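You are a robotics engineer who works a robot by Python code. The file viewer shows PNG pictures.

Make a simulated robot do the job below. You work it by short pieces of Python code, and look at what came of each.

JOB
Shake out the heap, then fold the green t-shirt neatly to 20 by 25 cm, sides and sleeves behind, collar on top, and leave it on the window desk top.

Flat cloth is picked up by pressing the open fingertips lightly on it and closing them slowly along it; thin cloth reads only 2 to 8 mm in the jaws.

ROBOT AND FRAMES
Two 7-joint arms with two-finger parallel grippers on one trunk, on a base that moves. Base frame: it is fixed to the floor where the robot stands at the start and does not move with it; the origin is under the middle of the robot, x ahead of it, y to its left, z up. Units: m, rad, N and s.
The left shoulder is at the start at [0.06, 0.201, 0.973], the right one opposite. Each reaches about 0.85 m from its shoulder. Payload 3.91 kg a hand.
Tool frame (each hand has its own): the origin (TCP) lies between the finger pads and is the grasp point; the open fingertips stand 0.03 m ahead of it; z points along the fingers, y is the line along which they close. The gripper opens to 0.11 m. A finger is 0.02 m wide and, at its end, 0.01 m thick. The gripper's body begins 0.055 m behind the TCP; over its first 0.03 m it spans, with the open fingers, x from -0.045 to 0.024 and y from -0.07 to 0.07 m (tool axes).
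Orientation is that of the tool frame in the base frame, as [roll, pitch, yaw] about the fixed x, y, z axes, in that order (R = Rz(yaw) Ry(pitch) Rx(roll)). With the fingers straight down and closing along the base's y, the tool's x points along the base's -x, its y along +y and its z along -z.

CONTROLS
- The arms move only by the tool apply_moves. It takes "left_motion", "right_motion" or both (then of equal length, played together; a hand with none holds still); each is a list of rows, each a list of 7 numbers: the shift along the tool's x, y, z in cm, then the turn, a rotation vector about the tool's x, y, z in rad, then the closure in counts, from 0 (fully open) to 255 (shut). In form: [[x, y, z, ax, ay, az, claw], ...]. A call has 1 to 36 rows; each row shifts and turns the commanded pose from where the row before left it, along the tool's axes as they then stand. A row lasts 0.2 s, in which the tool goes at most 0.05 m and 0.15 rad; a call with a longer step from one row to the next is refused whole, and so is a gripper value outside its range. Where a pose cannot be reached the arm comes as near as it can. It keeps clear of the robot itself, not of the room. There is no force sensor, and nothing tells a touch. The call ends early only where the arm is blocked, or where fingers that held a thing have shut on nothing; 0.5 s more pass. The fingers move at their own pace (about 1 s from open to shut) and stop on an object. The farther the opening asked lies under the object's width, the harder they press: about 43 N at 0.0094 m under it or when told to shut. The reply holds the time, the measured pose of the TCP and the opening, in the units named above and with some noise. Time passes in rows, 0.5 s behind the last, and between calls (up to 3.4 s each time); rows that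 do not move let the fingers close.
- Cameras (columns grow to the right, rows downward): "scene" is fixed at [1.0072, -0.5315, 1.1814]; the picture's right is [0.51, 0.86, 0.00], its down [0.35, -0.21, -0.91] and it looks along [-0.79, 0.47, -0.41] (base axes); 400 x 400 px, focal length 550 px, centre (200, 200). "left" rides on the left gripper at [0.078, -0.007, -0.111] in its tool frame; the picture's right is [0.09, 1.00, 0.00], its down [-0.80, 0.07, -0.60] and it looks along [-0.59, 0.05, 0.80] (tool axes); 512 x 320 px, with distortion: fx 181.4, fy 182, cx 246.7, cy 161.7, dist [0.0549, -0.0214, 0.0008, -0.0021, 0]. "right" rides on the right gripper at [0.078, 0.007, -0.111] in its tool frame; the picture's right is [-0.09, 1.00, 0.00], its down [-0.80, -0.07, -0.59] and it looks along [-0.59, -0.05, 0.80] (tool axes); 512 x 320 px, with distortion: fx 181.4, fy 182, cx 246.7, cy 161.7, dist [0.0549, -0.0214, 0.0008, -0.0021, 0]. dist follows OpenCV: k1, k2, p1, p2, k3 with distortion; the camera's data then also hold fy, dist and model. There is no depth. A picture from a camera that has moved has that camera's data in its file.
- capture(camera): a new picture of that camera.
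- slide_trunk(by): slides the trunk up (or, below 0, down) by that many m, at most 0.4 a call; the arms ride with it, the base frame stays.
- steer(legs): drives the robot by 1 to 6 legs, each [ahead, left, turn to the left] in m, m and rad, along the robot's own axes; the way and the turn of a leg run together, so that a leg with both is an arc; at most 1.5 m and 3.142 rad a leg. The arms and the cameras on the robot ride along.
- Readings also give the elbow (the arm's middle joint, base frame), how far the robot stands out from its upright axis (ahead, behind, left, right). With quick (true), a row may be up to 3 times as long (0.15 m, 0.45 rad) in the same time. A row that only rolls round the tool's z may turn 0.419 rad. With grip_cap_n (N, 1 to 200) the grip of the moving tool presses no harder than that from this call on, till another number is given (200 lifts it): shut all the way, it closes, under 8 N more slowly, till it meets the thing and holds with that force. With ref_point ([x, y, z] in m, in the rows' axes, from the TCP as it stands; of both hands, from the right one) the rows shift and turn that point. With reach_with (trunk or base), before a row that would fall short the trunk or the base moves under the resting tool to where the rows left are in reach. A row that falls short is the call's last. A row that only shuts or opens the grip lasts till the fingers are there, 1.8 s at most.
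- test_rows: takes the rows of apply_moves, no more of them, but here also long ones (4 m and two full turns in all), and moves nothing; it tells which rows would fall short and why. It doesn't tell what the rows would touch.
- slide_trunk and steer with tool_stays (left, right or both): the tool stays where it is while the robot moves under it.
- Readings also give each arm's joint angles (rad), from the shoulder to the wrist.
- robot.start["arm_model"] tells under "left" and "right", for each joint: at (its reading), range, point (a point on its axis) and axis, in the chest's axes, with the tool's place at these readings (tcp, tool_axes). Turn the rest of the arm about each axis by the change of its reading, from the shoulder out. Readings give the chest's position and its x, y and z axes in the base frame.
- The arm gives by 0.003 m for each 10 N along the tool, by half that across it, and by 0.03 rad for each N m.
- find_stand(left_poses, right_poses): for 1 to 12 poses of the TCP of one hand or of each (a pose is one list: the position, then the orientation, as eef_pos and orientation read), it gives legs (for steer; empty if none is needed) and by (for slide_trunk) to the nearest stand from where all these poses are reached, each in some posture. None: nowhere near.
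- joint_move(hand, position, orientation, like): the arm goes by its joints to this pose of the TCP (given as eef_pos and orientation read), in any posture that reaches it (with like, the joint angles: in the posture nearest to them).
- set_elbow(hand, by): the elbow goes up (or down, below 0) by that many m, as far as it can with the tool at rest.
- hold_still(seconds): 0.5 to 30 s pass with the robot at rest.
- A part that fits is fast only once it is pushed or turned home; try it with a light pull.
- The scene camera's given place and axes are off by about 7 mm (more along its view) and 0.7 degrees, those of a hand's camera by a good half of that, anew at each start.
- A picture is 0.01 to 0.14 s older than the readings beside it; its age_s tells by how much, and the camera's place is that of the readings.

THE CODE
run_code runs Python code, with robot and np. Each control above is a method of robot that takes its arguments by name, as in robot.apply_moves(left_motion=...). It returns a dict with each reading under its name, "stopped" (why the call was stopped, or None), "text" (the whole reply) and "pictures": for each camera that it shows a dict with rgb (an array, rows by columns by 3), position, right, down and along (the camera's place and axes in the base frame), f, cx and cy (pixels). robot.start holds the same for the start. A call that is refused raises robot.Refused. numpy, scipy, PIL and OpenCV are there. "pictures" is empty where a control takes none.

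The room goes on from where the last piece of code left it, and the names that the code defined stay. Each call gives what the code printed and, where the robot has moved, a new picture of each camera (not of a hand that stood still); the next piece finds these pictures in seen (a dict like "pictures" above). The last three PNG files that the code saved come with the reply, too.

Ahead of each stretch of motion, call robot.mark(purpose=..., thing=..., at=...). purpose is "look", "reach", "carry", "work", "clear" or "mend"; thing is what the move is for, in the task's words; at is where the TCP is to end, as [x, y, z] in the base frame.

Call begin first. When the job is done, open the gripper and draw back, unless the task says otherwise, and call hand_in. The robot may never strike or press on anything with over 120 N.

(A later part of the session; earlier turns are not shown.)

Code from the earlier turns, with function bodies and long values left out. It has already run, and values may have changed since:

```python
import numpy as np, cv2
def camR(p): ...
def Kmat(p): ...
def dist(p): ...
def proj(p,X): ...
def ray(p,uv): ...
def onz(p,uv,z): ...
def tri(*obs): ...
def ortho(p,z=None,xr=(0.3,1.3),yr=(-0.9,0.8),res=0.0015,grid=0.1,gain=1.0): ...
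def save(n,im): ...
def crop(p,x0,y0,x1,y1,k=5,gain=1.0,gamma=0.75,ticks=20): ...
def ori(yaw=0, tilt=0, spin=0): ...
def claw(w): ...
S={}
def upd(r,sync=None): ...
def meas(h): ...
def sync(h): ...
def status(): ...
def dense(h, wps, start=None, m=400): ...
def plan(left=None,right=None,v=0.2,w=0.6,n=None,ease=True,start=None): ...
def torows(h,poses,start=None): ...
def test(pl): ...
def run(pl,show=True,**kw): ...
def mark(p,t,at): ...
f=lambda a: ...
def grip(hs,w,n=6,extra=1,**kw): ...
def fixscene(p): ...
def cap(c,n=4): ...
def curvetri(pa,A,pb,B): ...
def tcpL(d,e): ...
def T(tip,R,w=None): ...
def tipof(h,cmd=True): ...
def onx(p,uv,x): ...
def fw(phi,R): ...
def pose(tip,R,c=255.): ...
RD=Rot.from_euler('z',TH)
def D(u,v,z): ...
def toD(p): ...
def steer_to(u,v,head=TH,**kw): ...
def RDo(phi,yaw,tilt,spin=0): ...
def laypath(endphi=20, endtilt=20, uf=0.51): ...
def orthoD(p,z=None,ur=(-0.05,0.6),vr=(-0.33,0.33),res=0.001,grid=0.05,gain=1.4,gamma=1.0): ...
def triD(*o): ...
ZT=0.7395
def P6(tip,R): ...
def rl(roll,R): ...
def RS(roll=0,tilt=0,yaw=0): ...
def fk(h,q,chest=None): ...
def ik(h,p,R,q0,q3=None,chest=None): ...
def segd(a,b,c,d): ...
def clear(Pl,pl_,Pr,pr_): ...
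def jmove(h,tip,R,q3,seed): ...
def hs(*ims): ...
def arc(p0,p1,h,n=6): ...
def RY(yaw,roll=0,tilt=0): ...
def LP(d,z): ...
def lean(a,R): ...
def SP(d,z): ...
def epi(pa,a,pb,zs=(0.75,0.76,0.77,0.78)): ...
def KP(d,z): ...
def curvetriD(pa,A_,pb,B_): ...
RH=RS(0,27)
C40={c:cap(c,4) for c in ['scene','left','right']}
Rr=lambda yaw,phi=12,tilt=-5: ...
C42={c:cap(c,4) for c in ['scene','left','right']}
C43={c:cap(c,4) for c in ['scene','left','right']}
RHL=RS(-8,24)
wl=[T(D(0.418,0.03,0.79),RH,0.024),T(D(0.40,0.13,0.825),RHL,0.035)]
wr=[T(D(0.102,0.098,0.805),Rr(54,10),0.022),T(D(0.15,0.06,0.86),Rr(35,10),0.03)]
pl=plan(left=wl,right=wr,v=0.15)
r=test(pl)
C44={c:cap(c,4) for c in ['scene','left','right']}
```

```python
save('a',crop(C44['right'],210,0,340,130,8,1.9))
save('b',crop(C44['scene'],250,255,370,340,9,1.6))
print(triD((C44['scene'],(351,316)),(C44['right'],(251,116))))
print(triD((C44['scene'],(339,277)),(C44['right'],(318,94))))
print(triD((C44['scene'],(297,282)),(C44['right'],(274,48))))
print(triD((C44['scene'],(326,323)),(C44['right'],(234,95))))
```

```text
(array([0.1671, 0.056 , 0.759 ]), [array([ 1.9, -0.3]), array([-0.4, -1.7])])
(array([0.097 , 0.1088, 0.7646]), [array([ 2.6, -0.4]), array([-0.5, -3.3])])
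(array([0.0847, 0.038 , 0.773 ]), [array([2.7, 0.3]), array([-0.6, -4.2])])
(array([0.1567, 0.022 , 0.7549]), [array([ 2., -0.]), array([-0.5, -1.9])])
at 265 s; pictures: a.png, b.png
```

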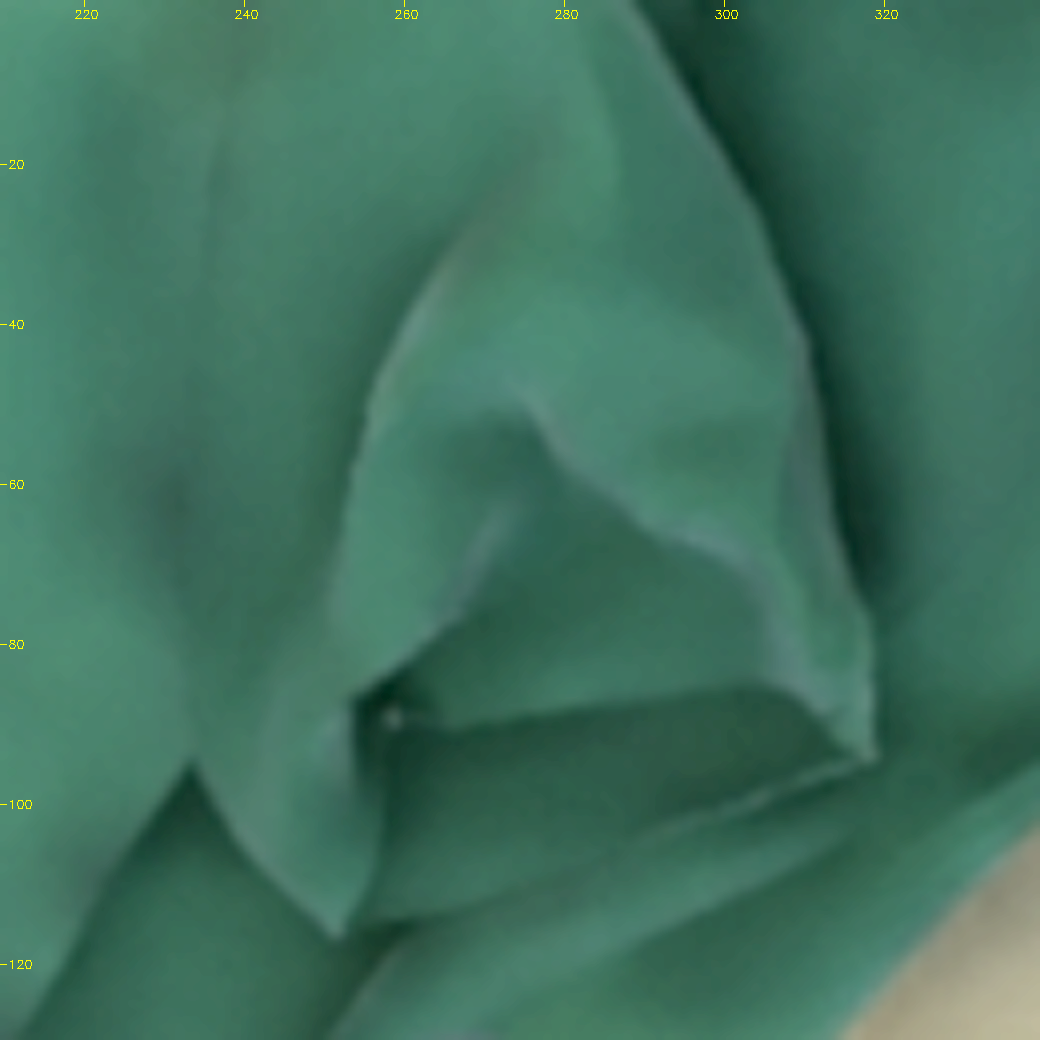

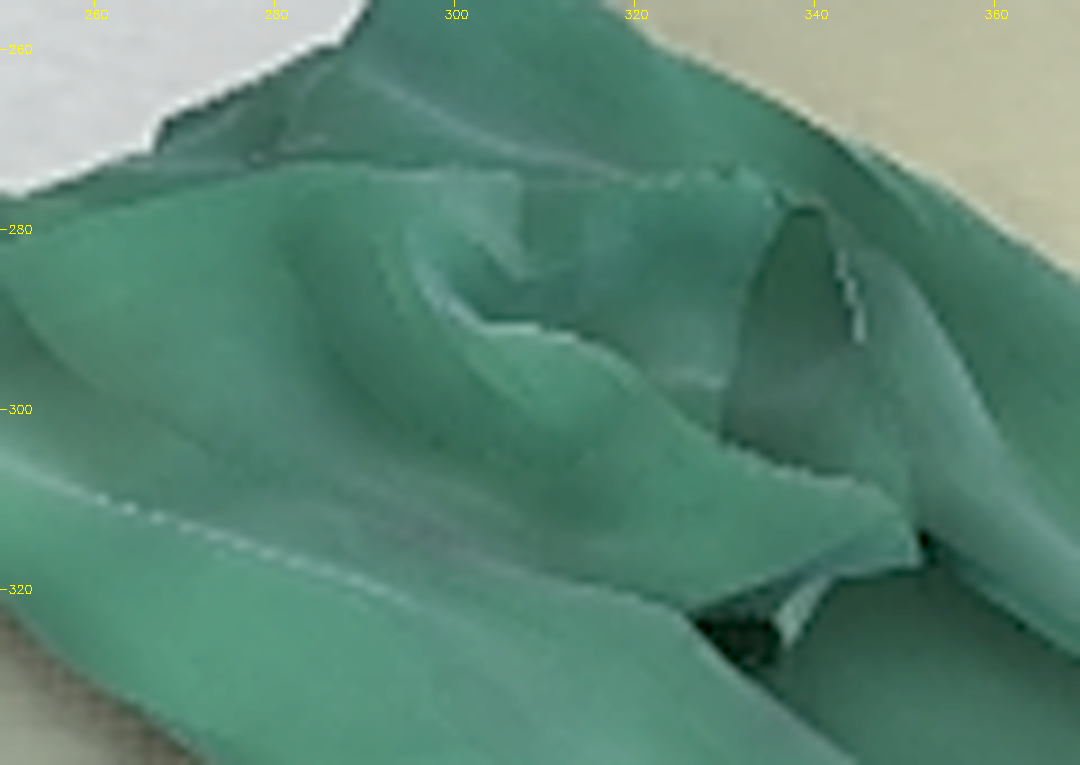

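```python
print('L corner',triD((C43['scene'],(297,247)),(C43['right'],(390,97))))
print('L neck',triD((C43['scene'],(267,269)),(C43['right'],(362,24))))
print('L neck',triD((C42['right'],(360,83)),(C43['right'],(362,24))))
print('L corner',triD((C42['right'],(371,128)),(C43['right'],(390,97))))
print('R neck',triD((C40['scene'],(224,269)),(C42['right'],(351,4))))
for z in (0.745,0.755,0.765): print('R corner',z,toD(onz(C44['scene'],(213,276),z)).round(3))
save('a',crop(C44['left'],90,20,330,140,5,1.8))
for a in robot.start['arm_model']['left']: print(a) if isinstance(a,str) else None
print(robot.start['arm_model']['left'] if not isinstance(robot.start['arm_model']['left'],dict) else {k:v for k,v in robot.start['arm_model']['left'].items()})
```

```text
L corner (array([-0.0106,  0.123 ,  0.7607]), [array([ 0.7, -0.1]), array([ 0.4, -1.8])])
L neck (array([-0.0235,  0.0761,  0.7279]), [array([2. , 0.3]), array([ 2.1, -5.8])])
L neck (array([-0.0213,  0.0784,  0.7274]), [array([-0., -0.]), array([ 0.1, -0. ])])
L corner (array([-0.015 ,  0.1332,  0.742 ]), [array([-0.4, -0.1]), array([ 0.7, -0. ])])
R neck (array([-0.0303, -0.0035,  0.75  ]), [array([2.7, 0.6]), array([ 2.4, -6. ])])
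R corner 0.745 [-0.033 -0.027  0.745]
R corner 0.755 [-0.02  -0.036  0.755]
R corner 0.765 [-0.006 -0.046  0.765]
at
range
point
axis
slides
tcp
tool_axes
{'at': [-0.63408, 0.53582, -0.1014, 1.48021, -0.25464, 1.32034, 0.62971], 'range': [[-2.25147, 2.25147], [-1.46608, 2.05949], [-2.56563, 2.56563], [0.03491, 2.6529], [-2.86234, 2.86234], [-2.00713, 2.00713], [-3.00197, 3.00197]], 'point': [[0.0588, 0.1468, -0.151], [0.0585, 0.2021, 0.0002], [0.1001, 0.2033, 0.0926], [0.1971, 0.206, 0.3084], [0.2753, 0.149, 0.2839], [0.4416, 0.0279, 0.2317], [0.4417, 0.0279, 0.1617]], 'axis': [[-0.0014, 0.3436, 0.9391], [0.5929, 0.7565, -0.2759], [-0.4099, -0.0114, -0.9121], [0.5197, 0.8188, -0.2438], [-0.7836, 0.5706, 0.2459], [0.5888, 0.8083, 0.0005], [-0.0019, 0.0008, 1.0]], 'slides': [False, False, False, False, False, False, False], 'tcp': [0.442, 0.0278, 0.0267], 'tool_axes': [[-1.0, -0.0003, -0.0019], [-0.0003, 1.0, -0.0008], [0.0019, -0.0008, -1.0]]}
at 265 s; pictures: a.png
```

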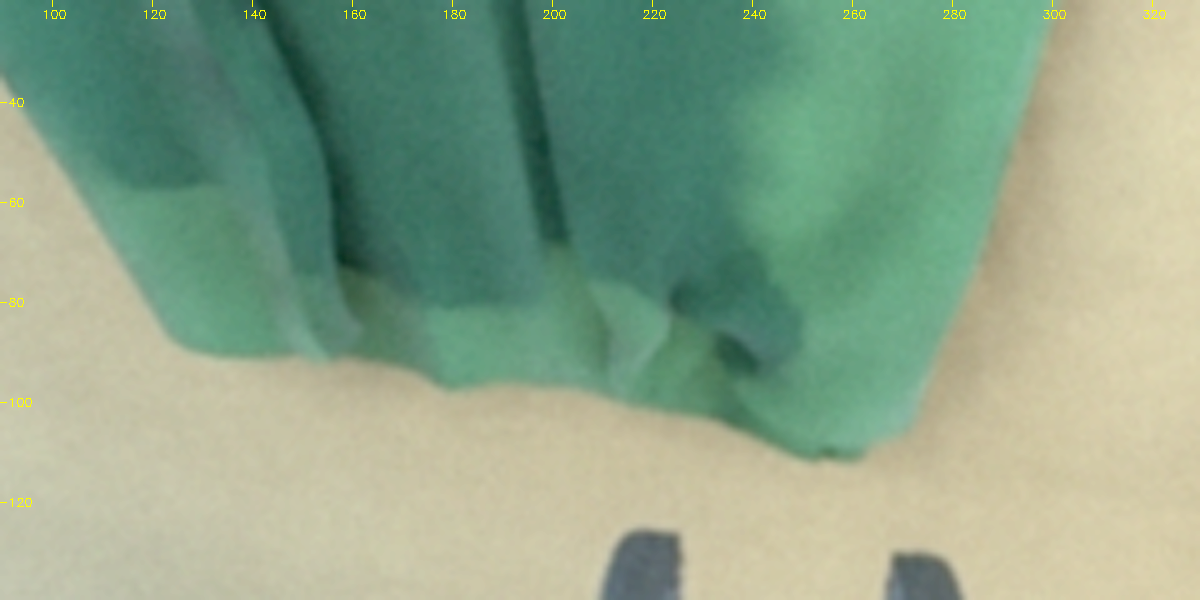

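```python
def RW(yaw,phi,roll): return RD*rl(roll,fw(phi,ori(yaw,0)))
def ikpath(h,pts,q0,q3=None):
    q=np.array(q0,float)
    for p,R,_ in pts:
        q,e,P=ik(h,p,R,q,q[2] if q3 is None else q3); print(h,q.round(2),np.round(e,4))
PH=18; RO=10
def b1(up,uq,vl0,vl1,vr0,vr1,upr=None,h=0.15,z0=0.745,z1=0.768,n=8):
    L=[];Rr_=[]
    for a in np.linspace(0,np.pi,n+1)[1:]:
        s=(1-np.cos(a))/2; f=a/np.pi; z=z0+(z1-z0)*s+h*np.sin(a)
        g=np.clip((f-0.06)/0.88,0,1)
        L.append(T(D(up+(uq-up)*s,vl0+(vl1-vl0)*s,z),RW(-180*g,PH-(PH+12)*s,-RO)))
        u2=(upr or up); Rr_.append(T(D(u2+(uq-(u2-up)-u2)*s,vr0+(vr1-vr0)*s,z),RW(180*g,PH-(PH+12)*s,RO)))
    return L,Rr_
gl=T(D(0.43,0.135,0.745),RW(0,PH,-RO),0.035); gr=T(D(0.435,-0.033,0.745),RW(0,PH,RO),0.035)
L,Rr_=b1(0.43,0.022,0.127,0.122,-0.025,-0.028,upr=0.435)
ikpath('left',[gl]+L,S['left_joint angles']); ikpath('right',[gr]+Rr_,S['right_joint angles'])
```

```text
left [ 0.18  1.35  0.51  1.1  -1.14  0.69  0.74] 0.0
left [ 0.14  1.21  0.51  1.2  -1.06  0.75  0.52] 0.0
left [ 0.13  1.03  0.51  1.37 -0.95  0.81  0.09] 0.0
left [ 0.12  0.86  0.51  1.57 -0.83  0.84 -0.34] 0.0
left [ 0.11  0.72  0.51  1.78 -0.71  0.85 -0.77] 0.0
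left [ 0.1   0.64  0.51  1.98 -0.64  0.81 -1.18] 0.0
left [ 0.11  0.65  0.51  2.15 -0.67  0.72 -1.53] 0.0
left [ 0.15  0.79  0.51  2.26 -0.9   0.62 -1.76] 0.0
left [ 0.23  1.02  0.51  2.26 -1.28  0.61 -1.72] 0.0
right [ 0.39  1.54  1.04  1.08 -1.66  0.99  0.78] 0.0
right [ 0.37  1.41  1.04  1.19 -1.56  1.06  0.6 ] 0.0
right [ 0.39  1.25  1.04  1.36 -1.43  1.12  0.22] 0.0
right [ 0.43  1.08  1.04  1.57 -1.27  1.15 -0.15] 0.0
right [ 0.46  0.94  1.04  1.79 -1.12  1.13 -0.53] 0.0
right [ 0.5   0.85  1.04  2.   -1.02  1.07 -0.9 ] 0.0
right [ 0.54  0.89  1.04  2.18 -1.07  1.02 -1.22] 0.0
right [ 0.61  1.1   1.04  2.29 -1.31  1.07 -1.48] 0.0
right [ 0.75  1.43  1.04  2.29 -1.62  1.26 -1.64] 0.0
at 265 s; pictures: none, as the robot has not moved
```

```python
RL0=RW(0,PH,-RO); RR0=RW(0,PH,RO)
wl=[T(D(0.408,0.138,0.81),RL0,0.036),T(D(0.416,0.143,0.788),RL0,0.036)]
wr=[T(D(0.31,-0.02,0.85),RW(14,14,6),0.034),T(D(0.421,-0.041,0.788),RR0,0.036)]
pl=plan(left=wl,right=wr,v=0.2)
r=test(pl); r2=test(plan(left=wl+[gl]+L,right=wr+[gr]+Rr_,v=0.3,w=0.7)) if False else None
if 'every row' in r['text']:
    mark('reach','hem corners of the green t-shirt',gr[0])
    run(pl)
C45={c:cap(c,4) for c in ['left','right']}
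save('a',hs(crop(C45['left'],130,20,360,200,3,1.7),crop(C45['right'],130,20,360,200,3,1.7)))
save('b',hs(orthoD(C45['left'],z=ZT+0.008,ur=(0.3,0.5),vr=(-0.1,0.2),res=0.0005,grid=0.02),orthoD(C45['right'],z=ZT+0.008,ur=(0.3,0.5),vr=(-0.1,0.2),res=0.0005,grid=0.02)))
```

```text
every row is in reach
left [0.8305 0.0467 0.8169] cmd-meas [-0.0002  0.0002 -0.0008] dR 0.007 open 0.0367 q [0.227, 1.223, 0.599, 1.236, -1.194, 0.749, 0.801]
right [ 0.844  -0.1453  0.8158] cmd-meas [ 0.0004 -0.0012  0.0003] dR 0.003 open 0.0355 q [0.419, 1.426, 1.059, 1.216, -1.621, 1.045, 0.841]
t 267.8 stopped None base [0.1877, -0.0827, 0.054] chest [0.1902, -0.0791, 1.067]
at 268 s; pictures: scene, right, left, a.png, b.png
```

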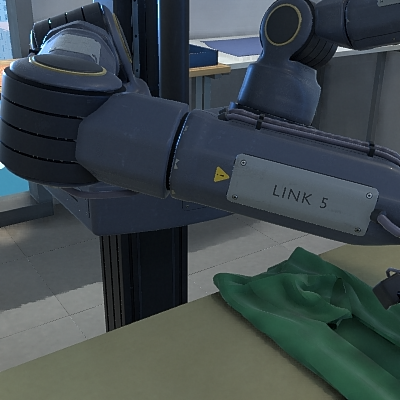

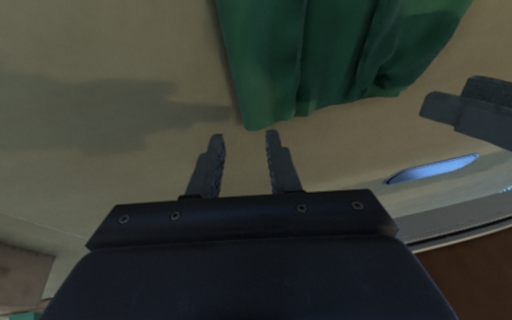

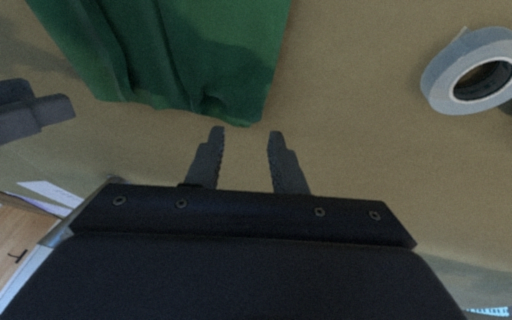

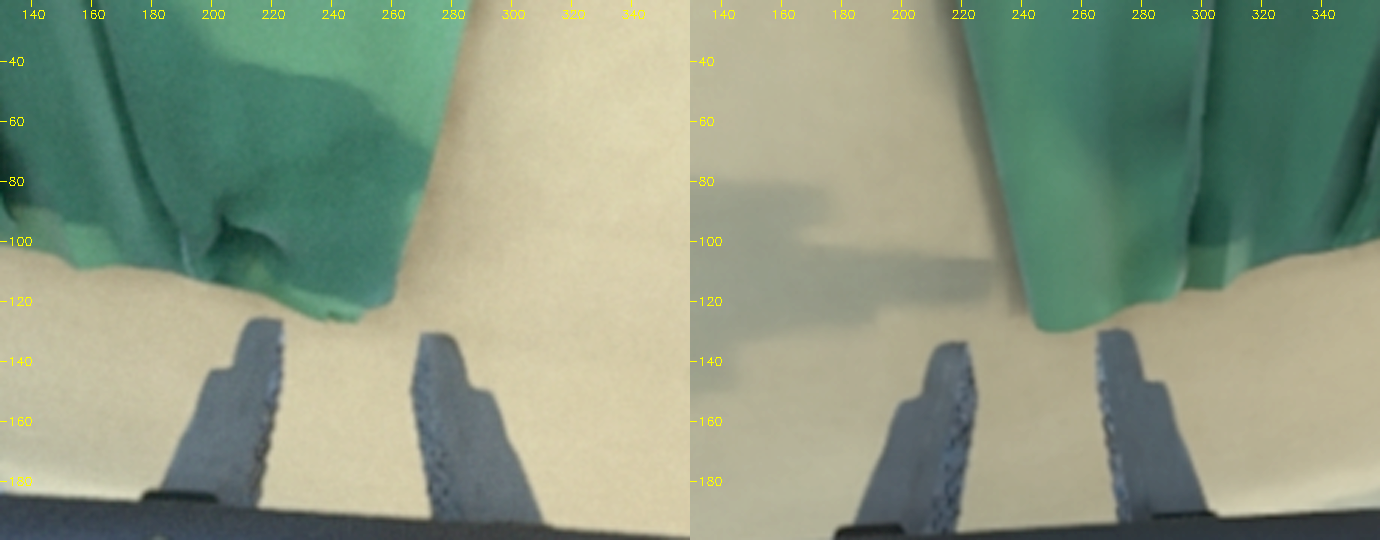

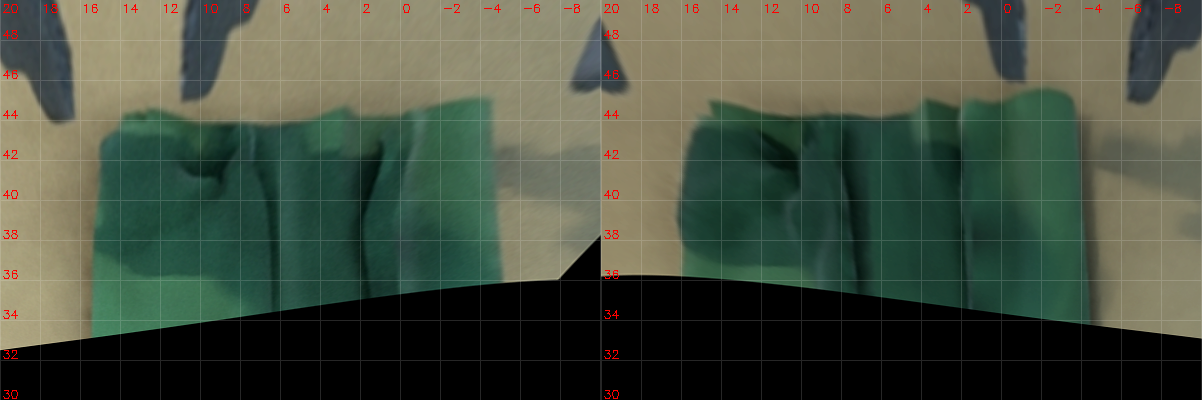

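```python
gl=T(D(0.426,0.140,0.747),RL0,0.034); gr=T(D(0.437,-0.028,0.747),RR0,0.034)
cl=T(D(0.426,0.129,0.745),RL0,0.0); cr=T(D(0.437,-0.017,0.745),RR0,0.0)
L,Rr_=b1(0.426,0.026,0.129,0.123,-0.017,-0.025,upr=0.437)
r=test(plan(left=[gl,cl]+L,right=[gr,cr]+Rr_,v=0.3,w=0.72))
if 'every row' in r['text']:
    run(plan(left=[gl],right=[gr],v=0.08),show=False)
    run(plan(left=[cl],right=[cr],n=7,ease=False),show=False); grip(['left','right'],0.0,n=1,extra=0)
C46={c:cap(c,4) for c in ['left','right']}
save('a',hs(crop(C46['left'],40,0,360,200,2,1.7),crop(C46['right'],130,0,450,200,2,1.7)))
save('b',hs(crop(C46['left'],170,70,320,200,4,1.9),crop(C46['right'],170,70,320,200,4,1.9)))
```

```text
every row is in reach
left [0.8415 0.0336 0.7755] cmd-meas [-0.0005 -0.0002 -0.0024] dR 0.006 open 0.0055 q [0.188, 1.333, 0.555, 1.129, -1.204, 0.712, 0.791]
right [ 0.8594 -0.1209  0.7748] cmd-meas [-0.0001 -0.0009 -0.0017] dR 0.004 open 0.0035 q [0.34, 1.527, 1.007, 1.068, -1.63, 0.984, 0.813]
t 271.3 stopped None base [0.1877, -0.0827, 0.054] chest [0.1897, -0.079, 1.0671]
at 271 s; pictures: scene, right, left, a.png, b.png
```

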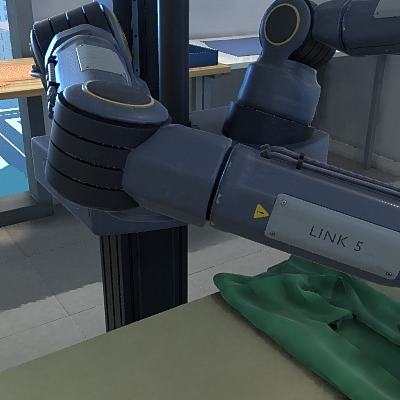

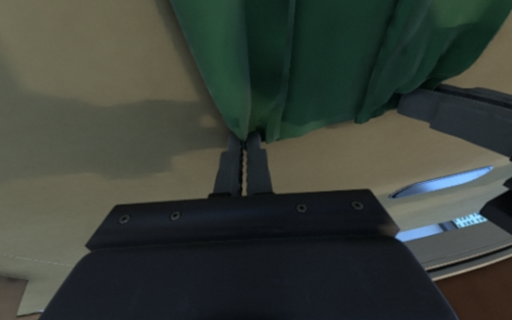

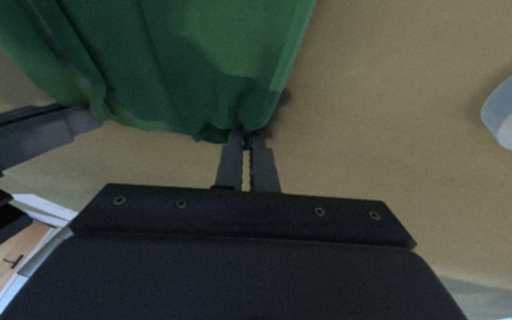

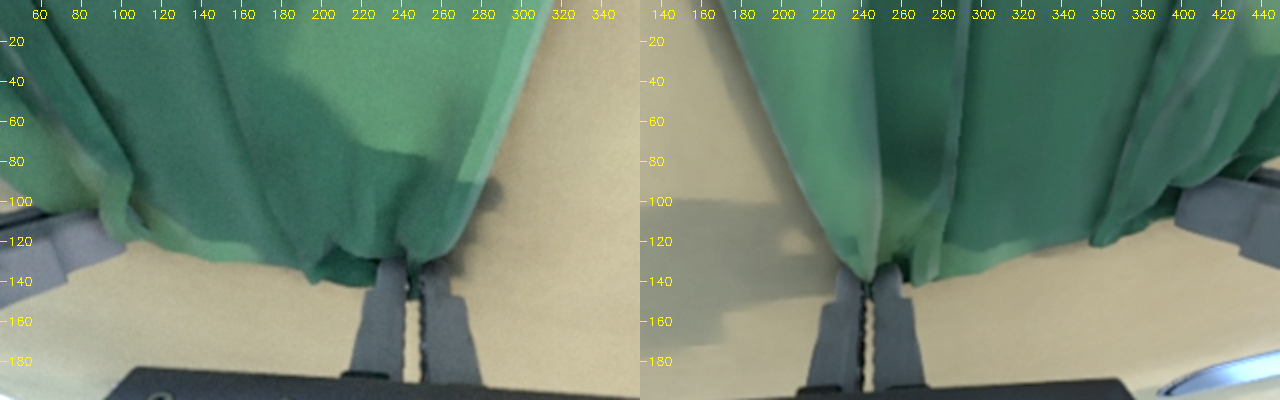

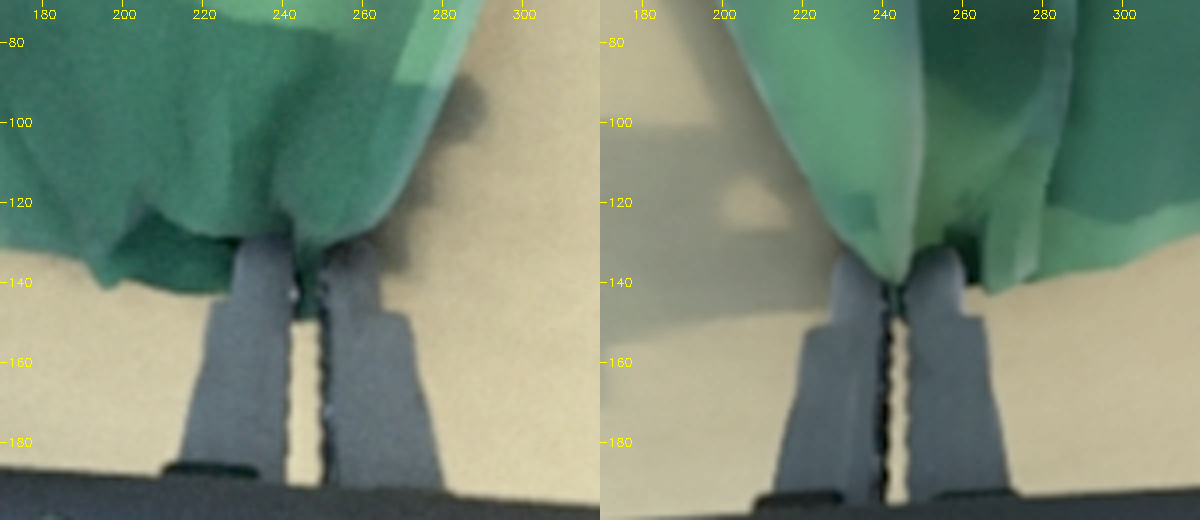

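```python
L,Rr_=b1(0.426,0.024,0.129,0.122,-0.017,-0.025,upr=0.437)
mark('work','fold the hem of the green t-shirt up to the collar',Rr_[-1][0])
pl=plan(left=L[:6],right=Rr_[:6],v=0.2,w=0.68)
r=test(pl)
if 'every row' in r['text']:
    run(pl)
C47={c:cap(c,4) for c in ['scene','left','right']}
save('a',crop(C47['scene'],150,150,400,400,4,1.4))
save('b',hs(crop(C47['left'],0,0,512,260,1.4,1.7),crop(C47['right'],0,0,512,260,1.4,1.7)))
save('c',hs(orthoD(C47['left'],ur=(-0.1,0.45)),orthoD(C47['right'],ur=(-0.1,0.45))))
```

```text
every row is in reach
left [0.5119 0.0115 0.8997] cmd-meas [-0.0002  0.0006  0.0003] dR 0.004 open 0.0035 q [0.532, 0.97, 1.112, 2.149, -1.115, 1.115, -1.161]
right [ 0.5108 -0.145   0.899 ] cmd-meas [ 0.0005 -0.0002  0.001 ] dR 0.003 open 0.0035 q [0.675, 1.234, 1.361, 2.189, -1.295, 1.405, -1.026]
t 275.9 stopped None base [0.1877, -0.0827, 0.054] chest [0.1892, -0.0791, 1.0673]
at 276 s; pictures: scene, right, left, a.png, b.png, c.png
```

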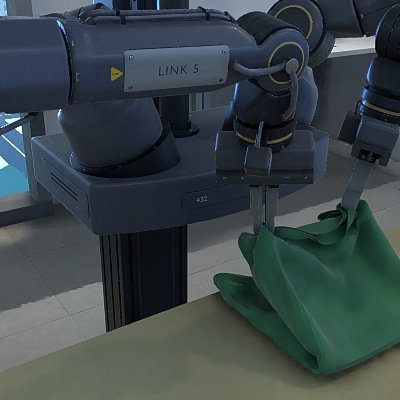

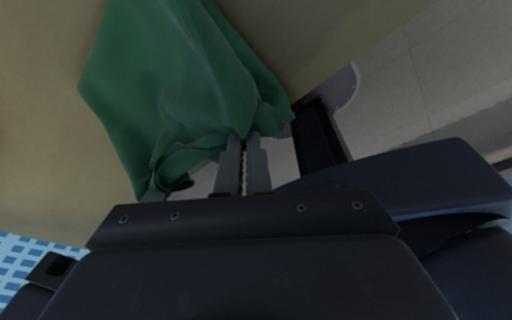

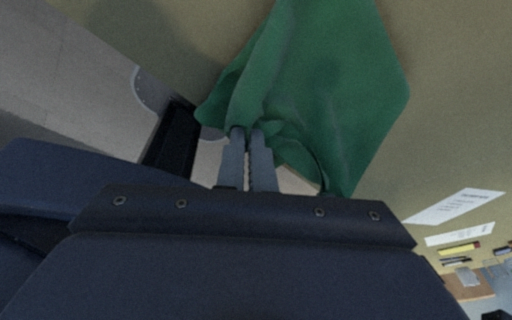

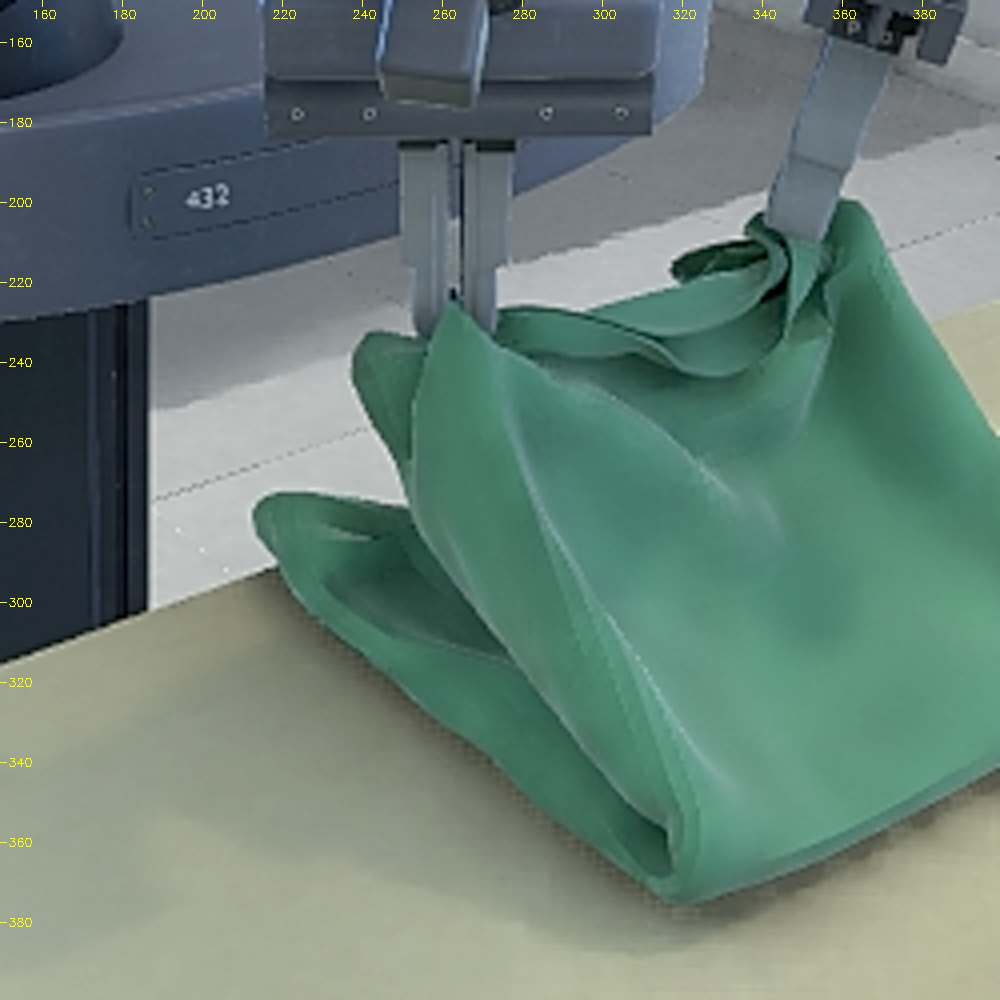

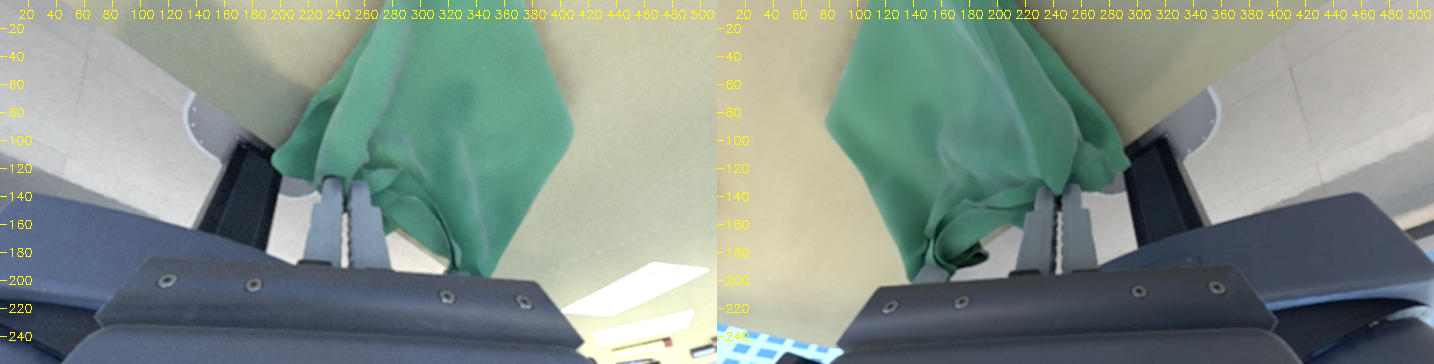

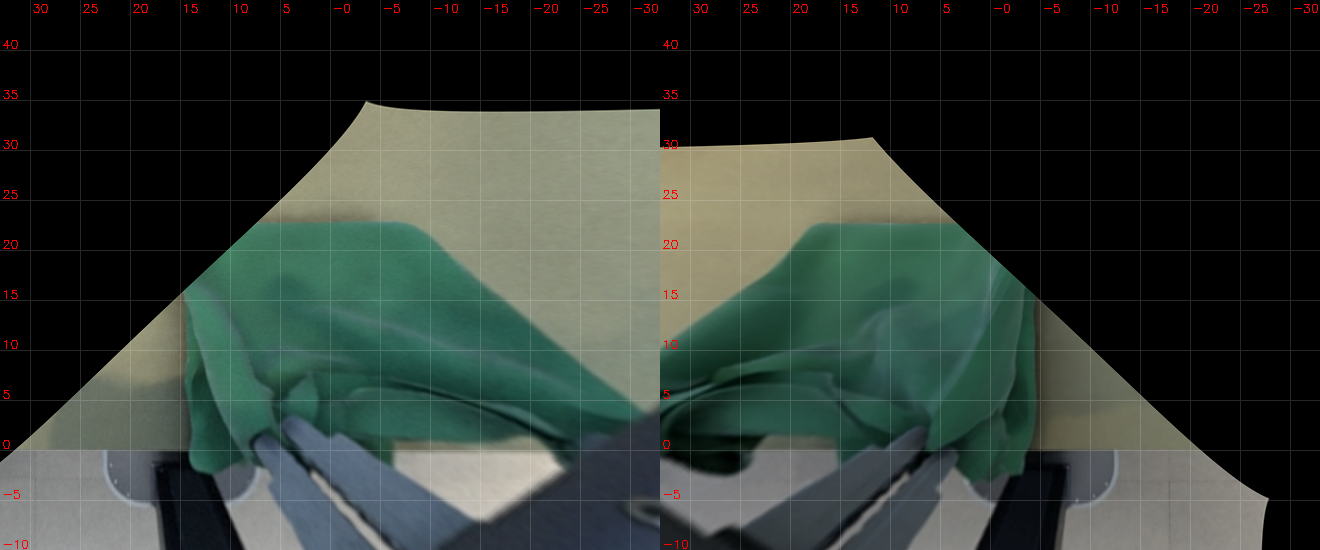

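```python
RL1=RW(-180,-12,-RO); RR1=RW(180,-12,RO)
wl=[T(D(0.043,0.127,0.822),RW(-167,-11,-RO)),T(D(0.026,0.127,0.772),RL1)]
wr=[T(D(0.036,-0.029,0.822),RW(167,-11,RO)),T(D(0.018,-0.030,0.772),RR1)]
pl=plan(left=wl,right=wr,v=0.12,w=0.6)
r=test(pl)
if 'every row' in r['text']:
    run(pl)
C48={c:cap(c,4) for c in ['scene','left','right']}
save('a',crop(C48['scene'],170,200,400,400,5,1.4))
save('b',hs(crop(C48['left'],120,0,460,220,2,1.7),crop(C48['right'],40,0,380,220,2,1.7)))
save('c',hs(orthoD(C48['left'],z=ZT+0.015,ur=(-0.1,0.3),vr=(-0.15,0.25),res=0.0006),orthoD(C48['right'],z=ZT+0.015,ur=(-0.1,0.3),vr=(-0.15,0.25),res=0.0006)))
```

```text
every row is in reach
left [0.4566 0.0128 0.8012] cmd-meas [ 0.0004  0.0007 -0.0003] dR 0.006 open 0.0035 q [0.579, 1.237, 0.909, 2.264, -1.48, 1.035, -1.644]
right [ 0.4564 -0.1538  0.8003] cmd-meas [ 0.0005 -0.0001  0.0006] dR 0.005 open 0.0035 q [0.771, 1.457, 1.094, 2.299, -1.604, 1.325, -1.641]
t 278.3 stopped None base [0.1877, -0.0827, 0.054] chest [0.1891, -0.0791, 1.0671]
at 278 s; pictures: scene, right, left, a.png, b.png, c.png
```

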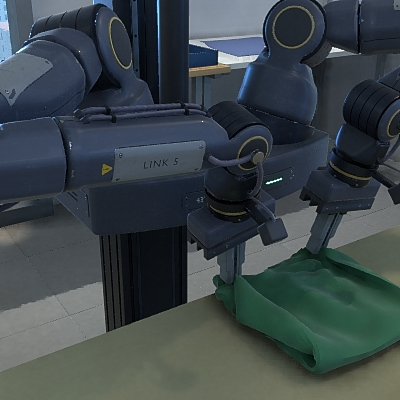

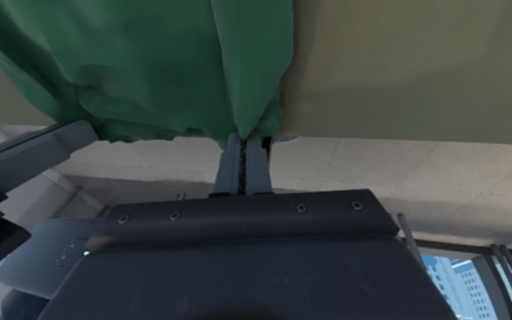

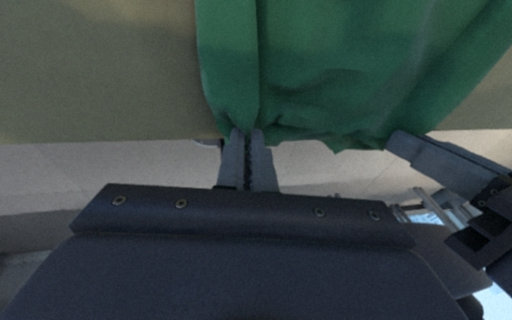

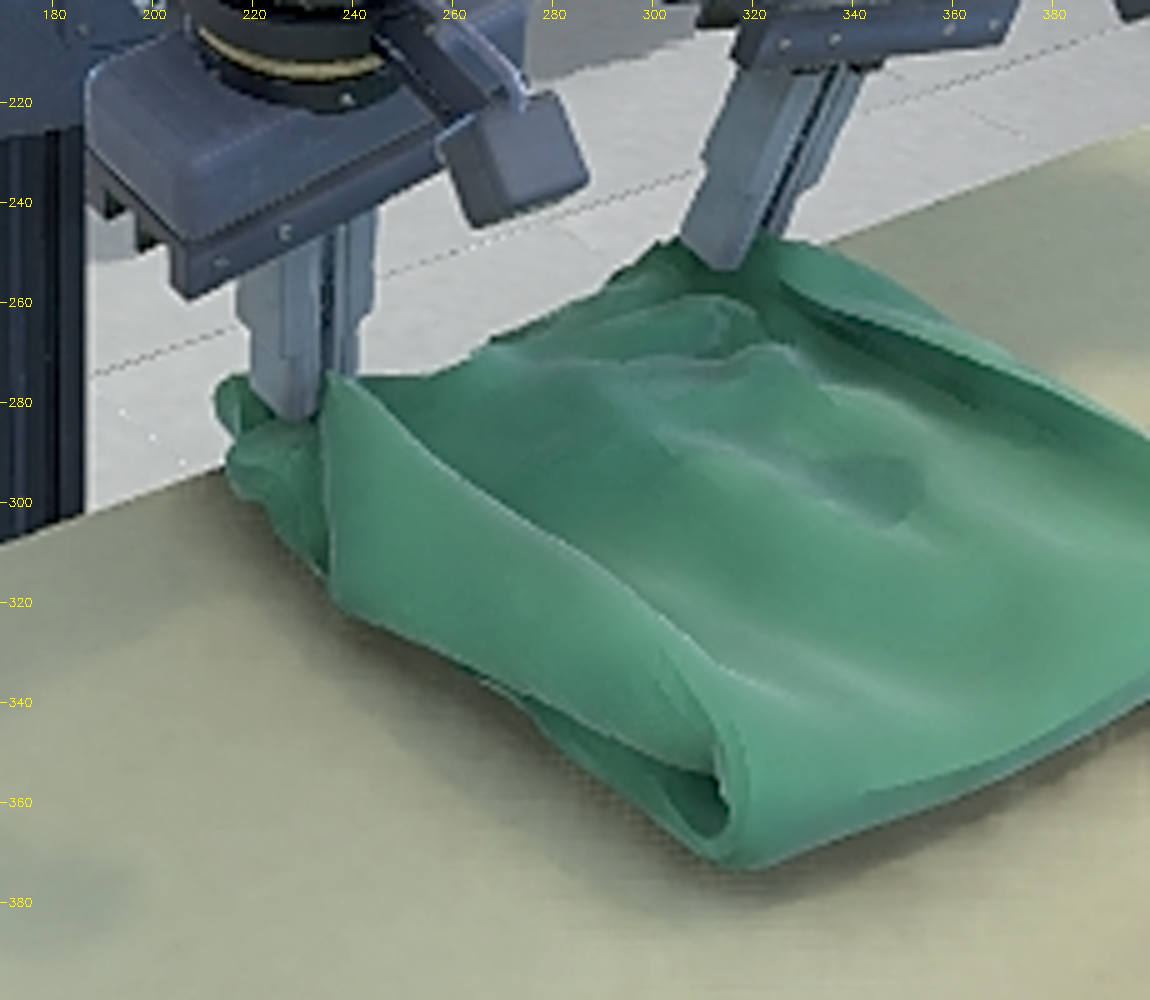

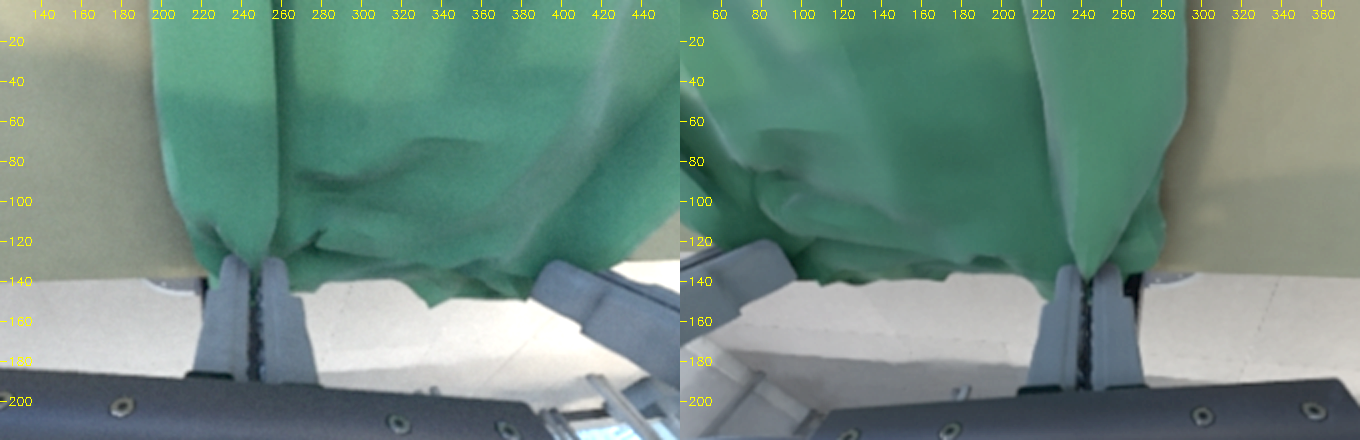

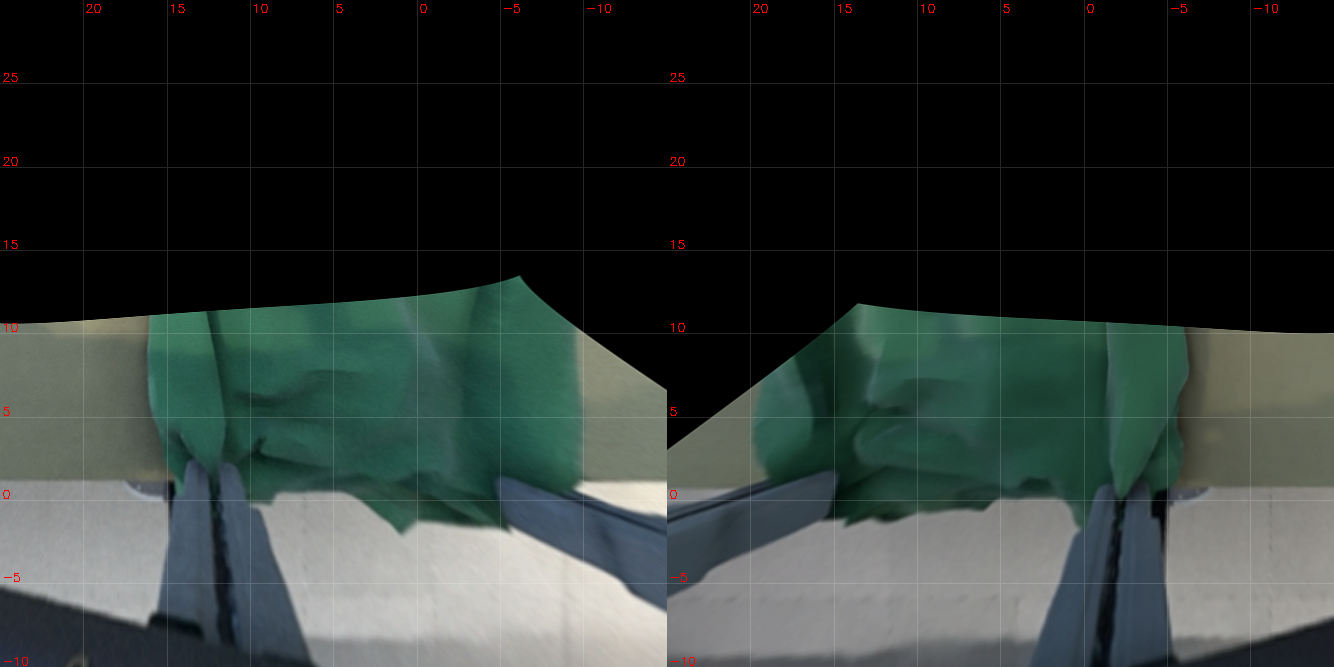

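```python
C48['scene']=cap('scene',8)
save('a',crop(C48['scene'],200,260,330,380,9,1.6))
save('b',hs(crop(C48['left'],180,0,300,160,6,2.0),crop(C48['right'],190,0,310,160,6,2.0)))
save('c',crop(C47['scene'],200,200,340,385,6,1.6))
print('wall bottom corner',triD((C48['scene'],(237,320)),(C48['right'],(292,55))))
print('small piece',triD((C48['scene'],(215,293)),(C48['right'],(281,120))))
curvetriD(C48['scene'],[(250,290),(265,300),(285,311)],C48['right'],[(242,136),(230,115),(224,80),(218,40),(211,0)])
```

```text
wall bottom corner (array([ 0.0738, -0.0626,  0.7434]), [array([-0.6, -0.2]), array([-0.6, -1. ])])
small piece (array([ 0.0228, -0.0598,  0.7549]), [array([1.4, 1.2]), array([1. , 2.7])])
(250, 290) [ 0.0378 -0.0121  0.753 ] [228. 106.] 0.3
(265, 300) [ 0.0728 -0.0136  0.7562] [222.  64.] 0.3
(285, 311) [ 0.1087 -0.0125  0.7582] [211.   0.] 9.9
at 278 s; pictures: a.png, b.png, c.png
```

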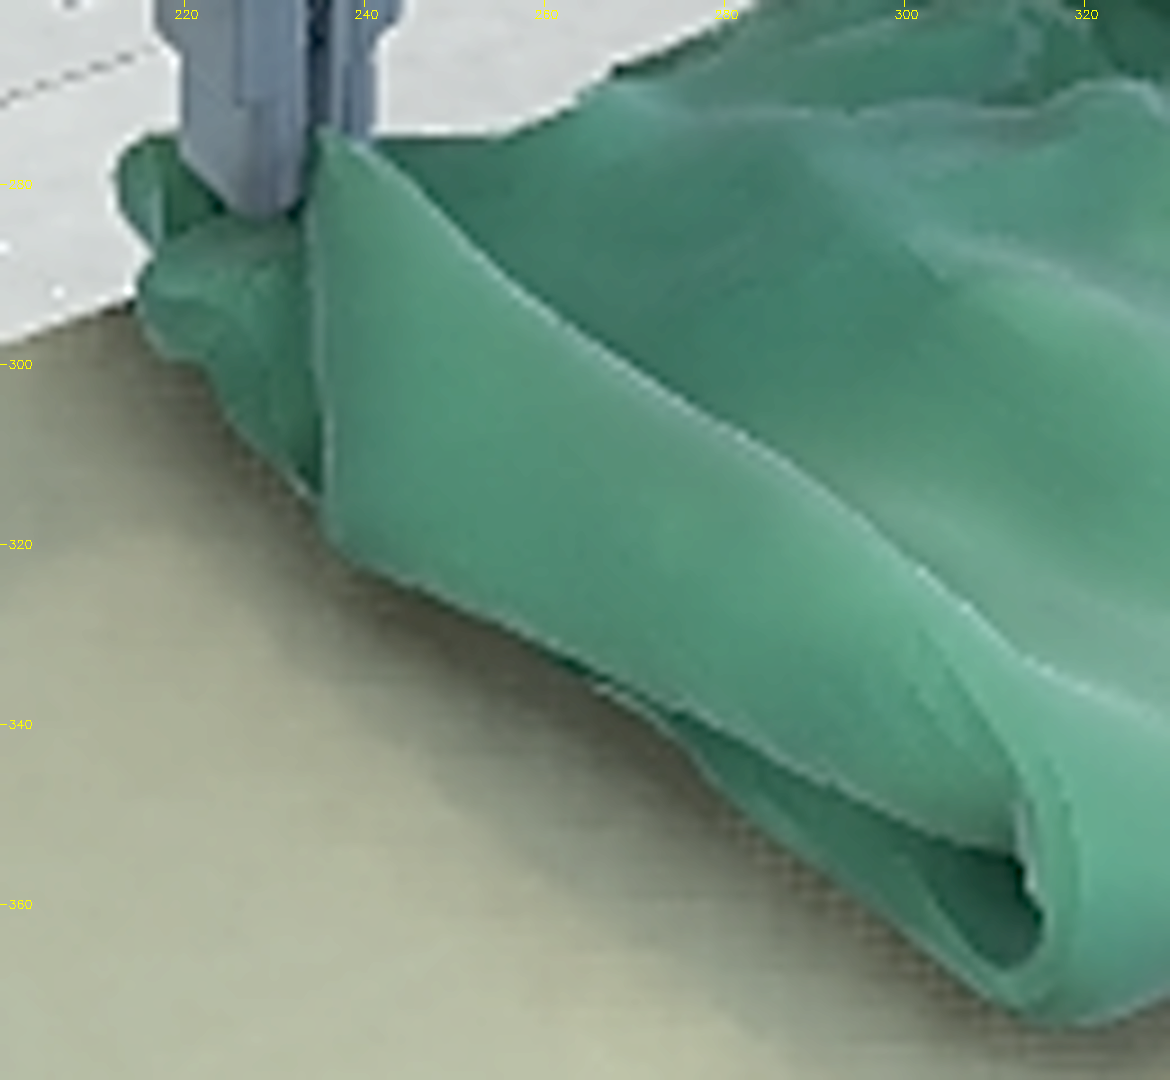

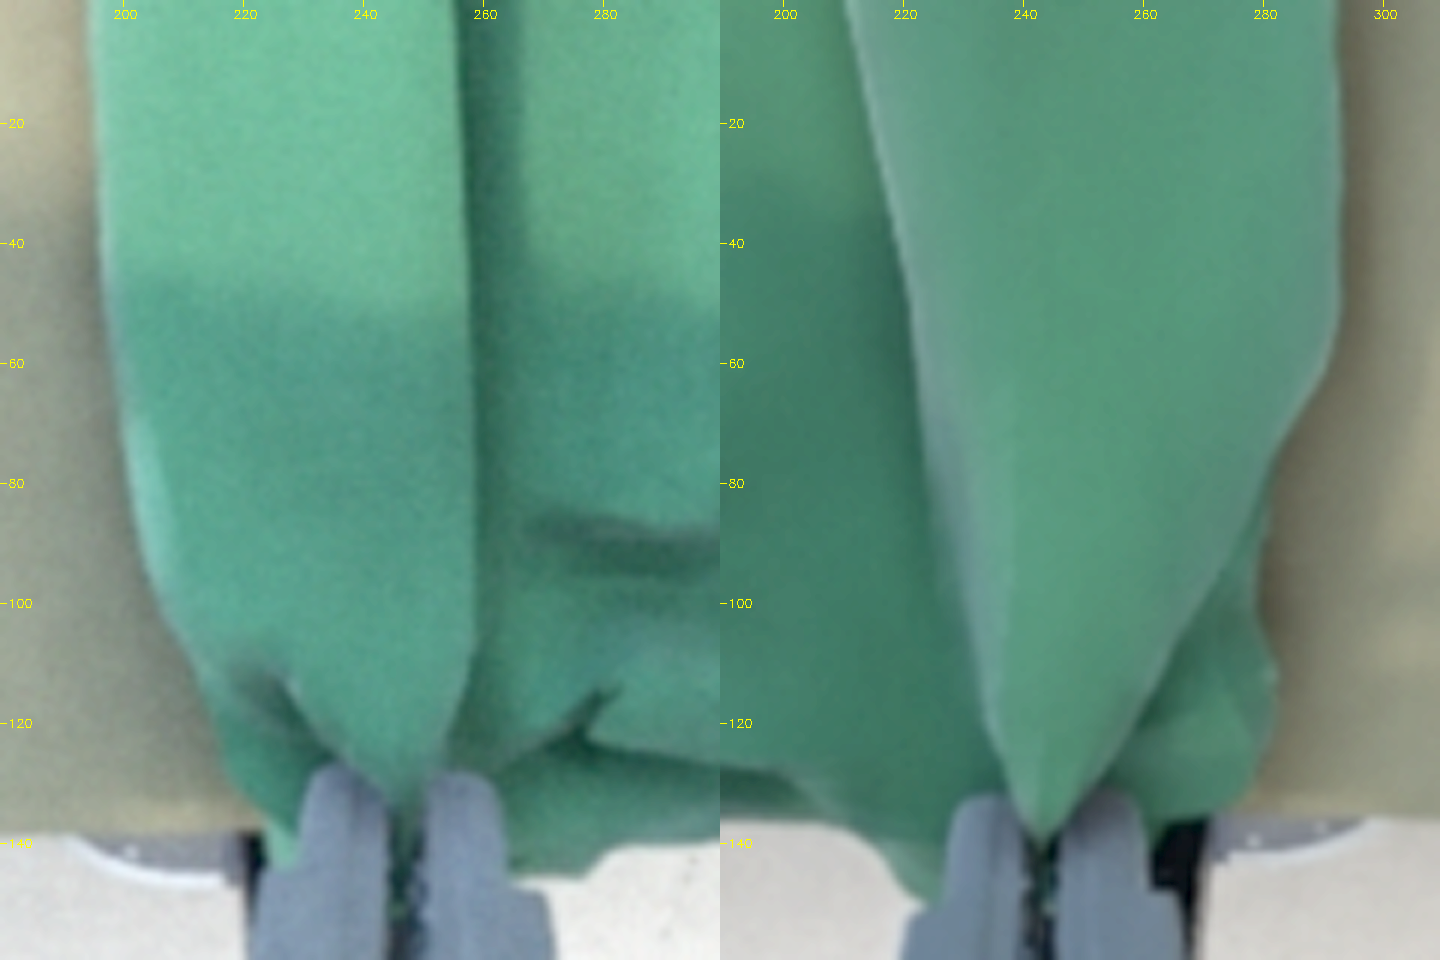

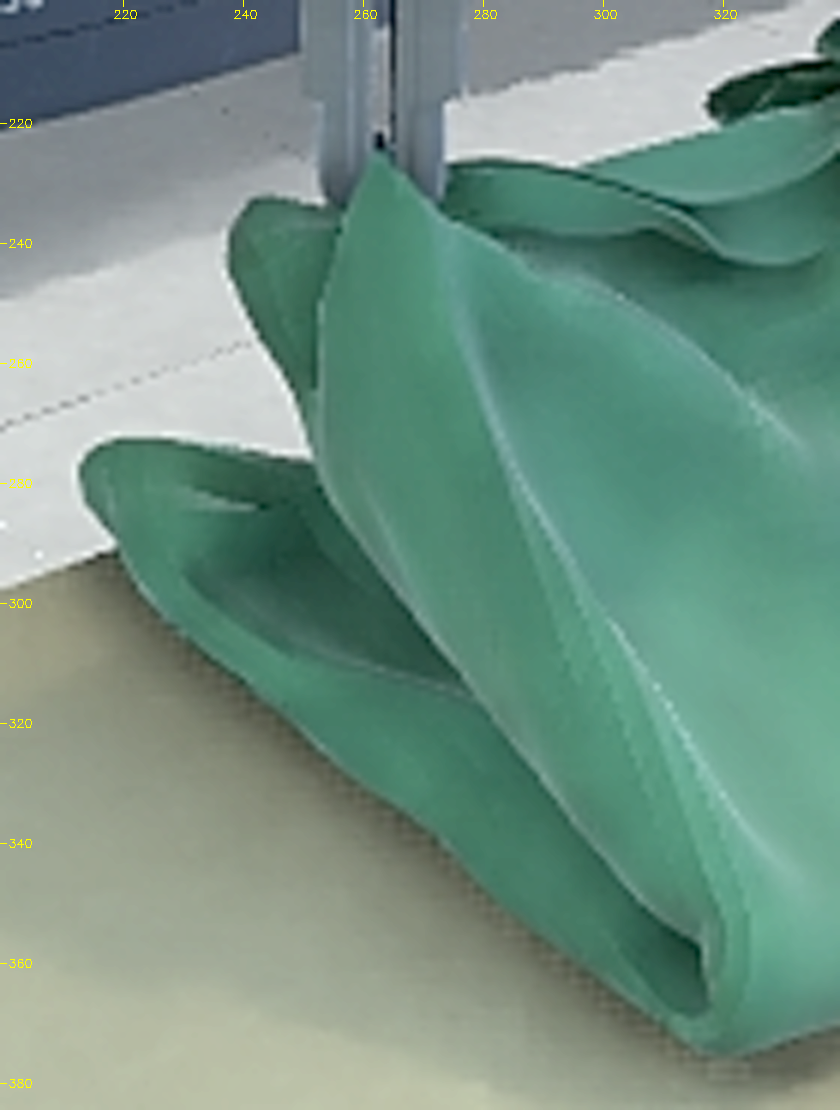

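```python
save('a',hs(crop(C47['left'],180,0,360,200,4,2.0),crop(C47['right'],130,0,310,200,4,2.0)))
for yaw,phi,roll,u,z in [(-180,-12,-55,0.026,0.775),(-160,-10,-55,0.05,0.84),(-150,-10,-50,0.07,0.865)]:
    ikpath('left',[T(D(u,0.125,z),RW(yaw,phi,roll))],S['left_joint angles'])
    ikpath('right',[T(D(u,-0.028,z),RW(-yaw,phi,-roll))],S['right_joint angles'])
```

```text
left [ 1.23  1.41  0.91  2.16 -0.98  0.73 -2.84] 0.0
right [ 1.4   1.62  1.09  2.15 -1.2   1.   -2.71] 0.0
left [ 1.08  1.1   0.91  2.2  -0.54  0.61 -2.69] 0.0
right [ 1.24  1.27  1.09  2.2  -0.83  0.78 -2.44] 0.0
left [ 0.95  0.95  0.91  2.18 -0.4   0.62 -2.49] 0.0
right [ 1.11  1.09  1.09  2.18 -0.68  0.75 -2.25] 0.0
at 278 s; pictures: a.png
```

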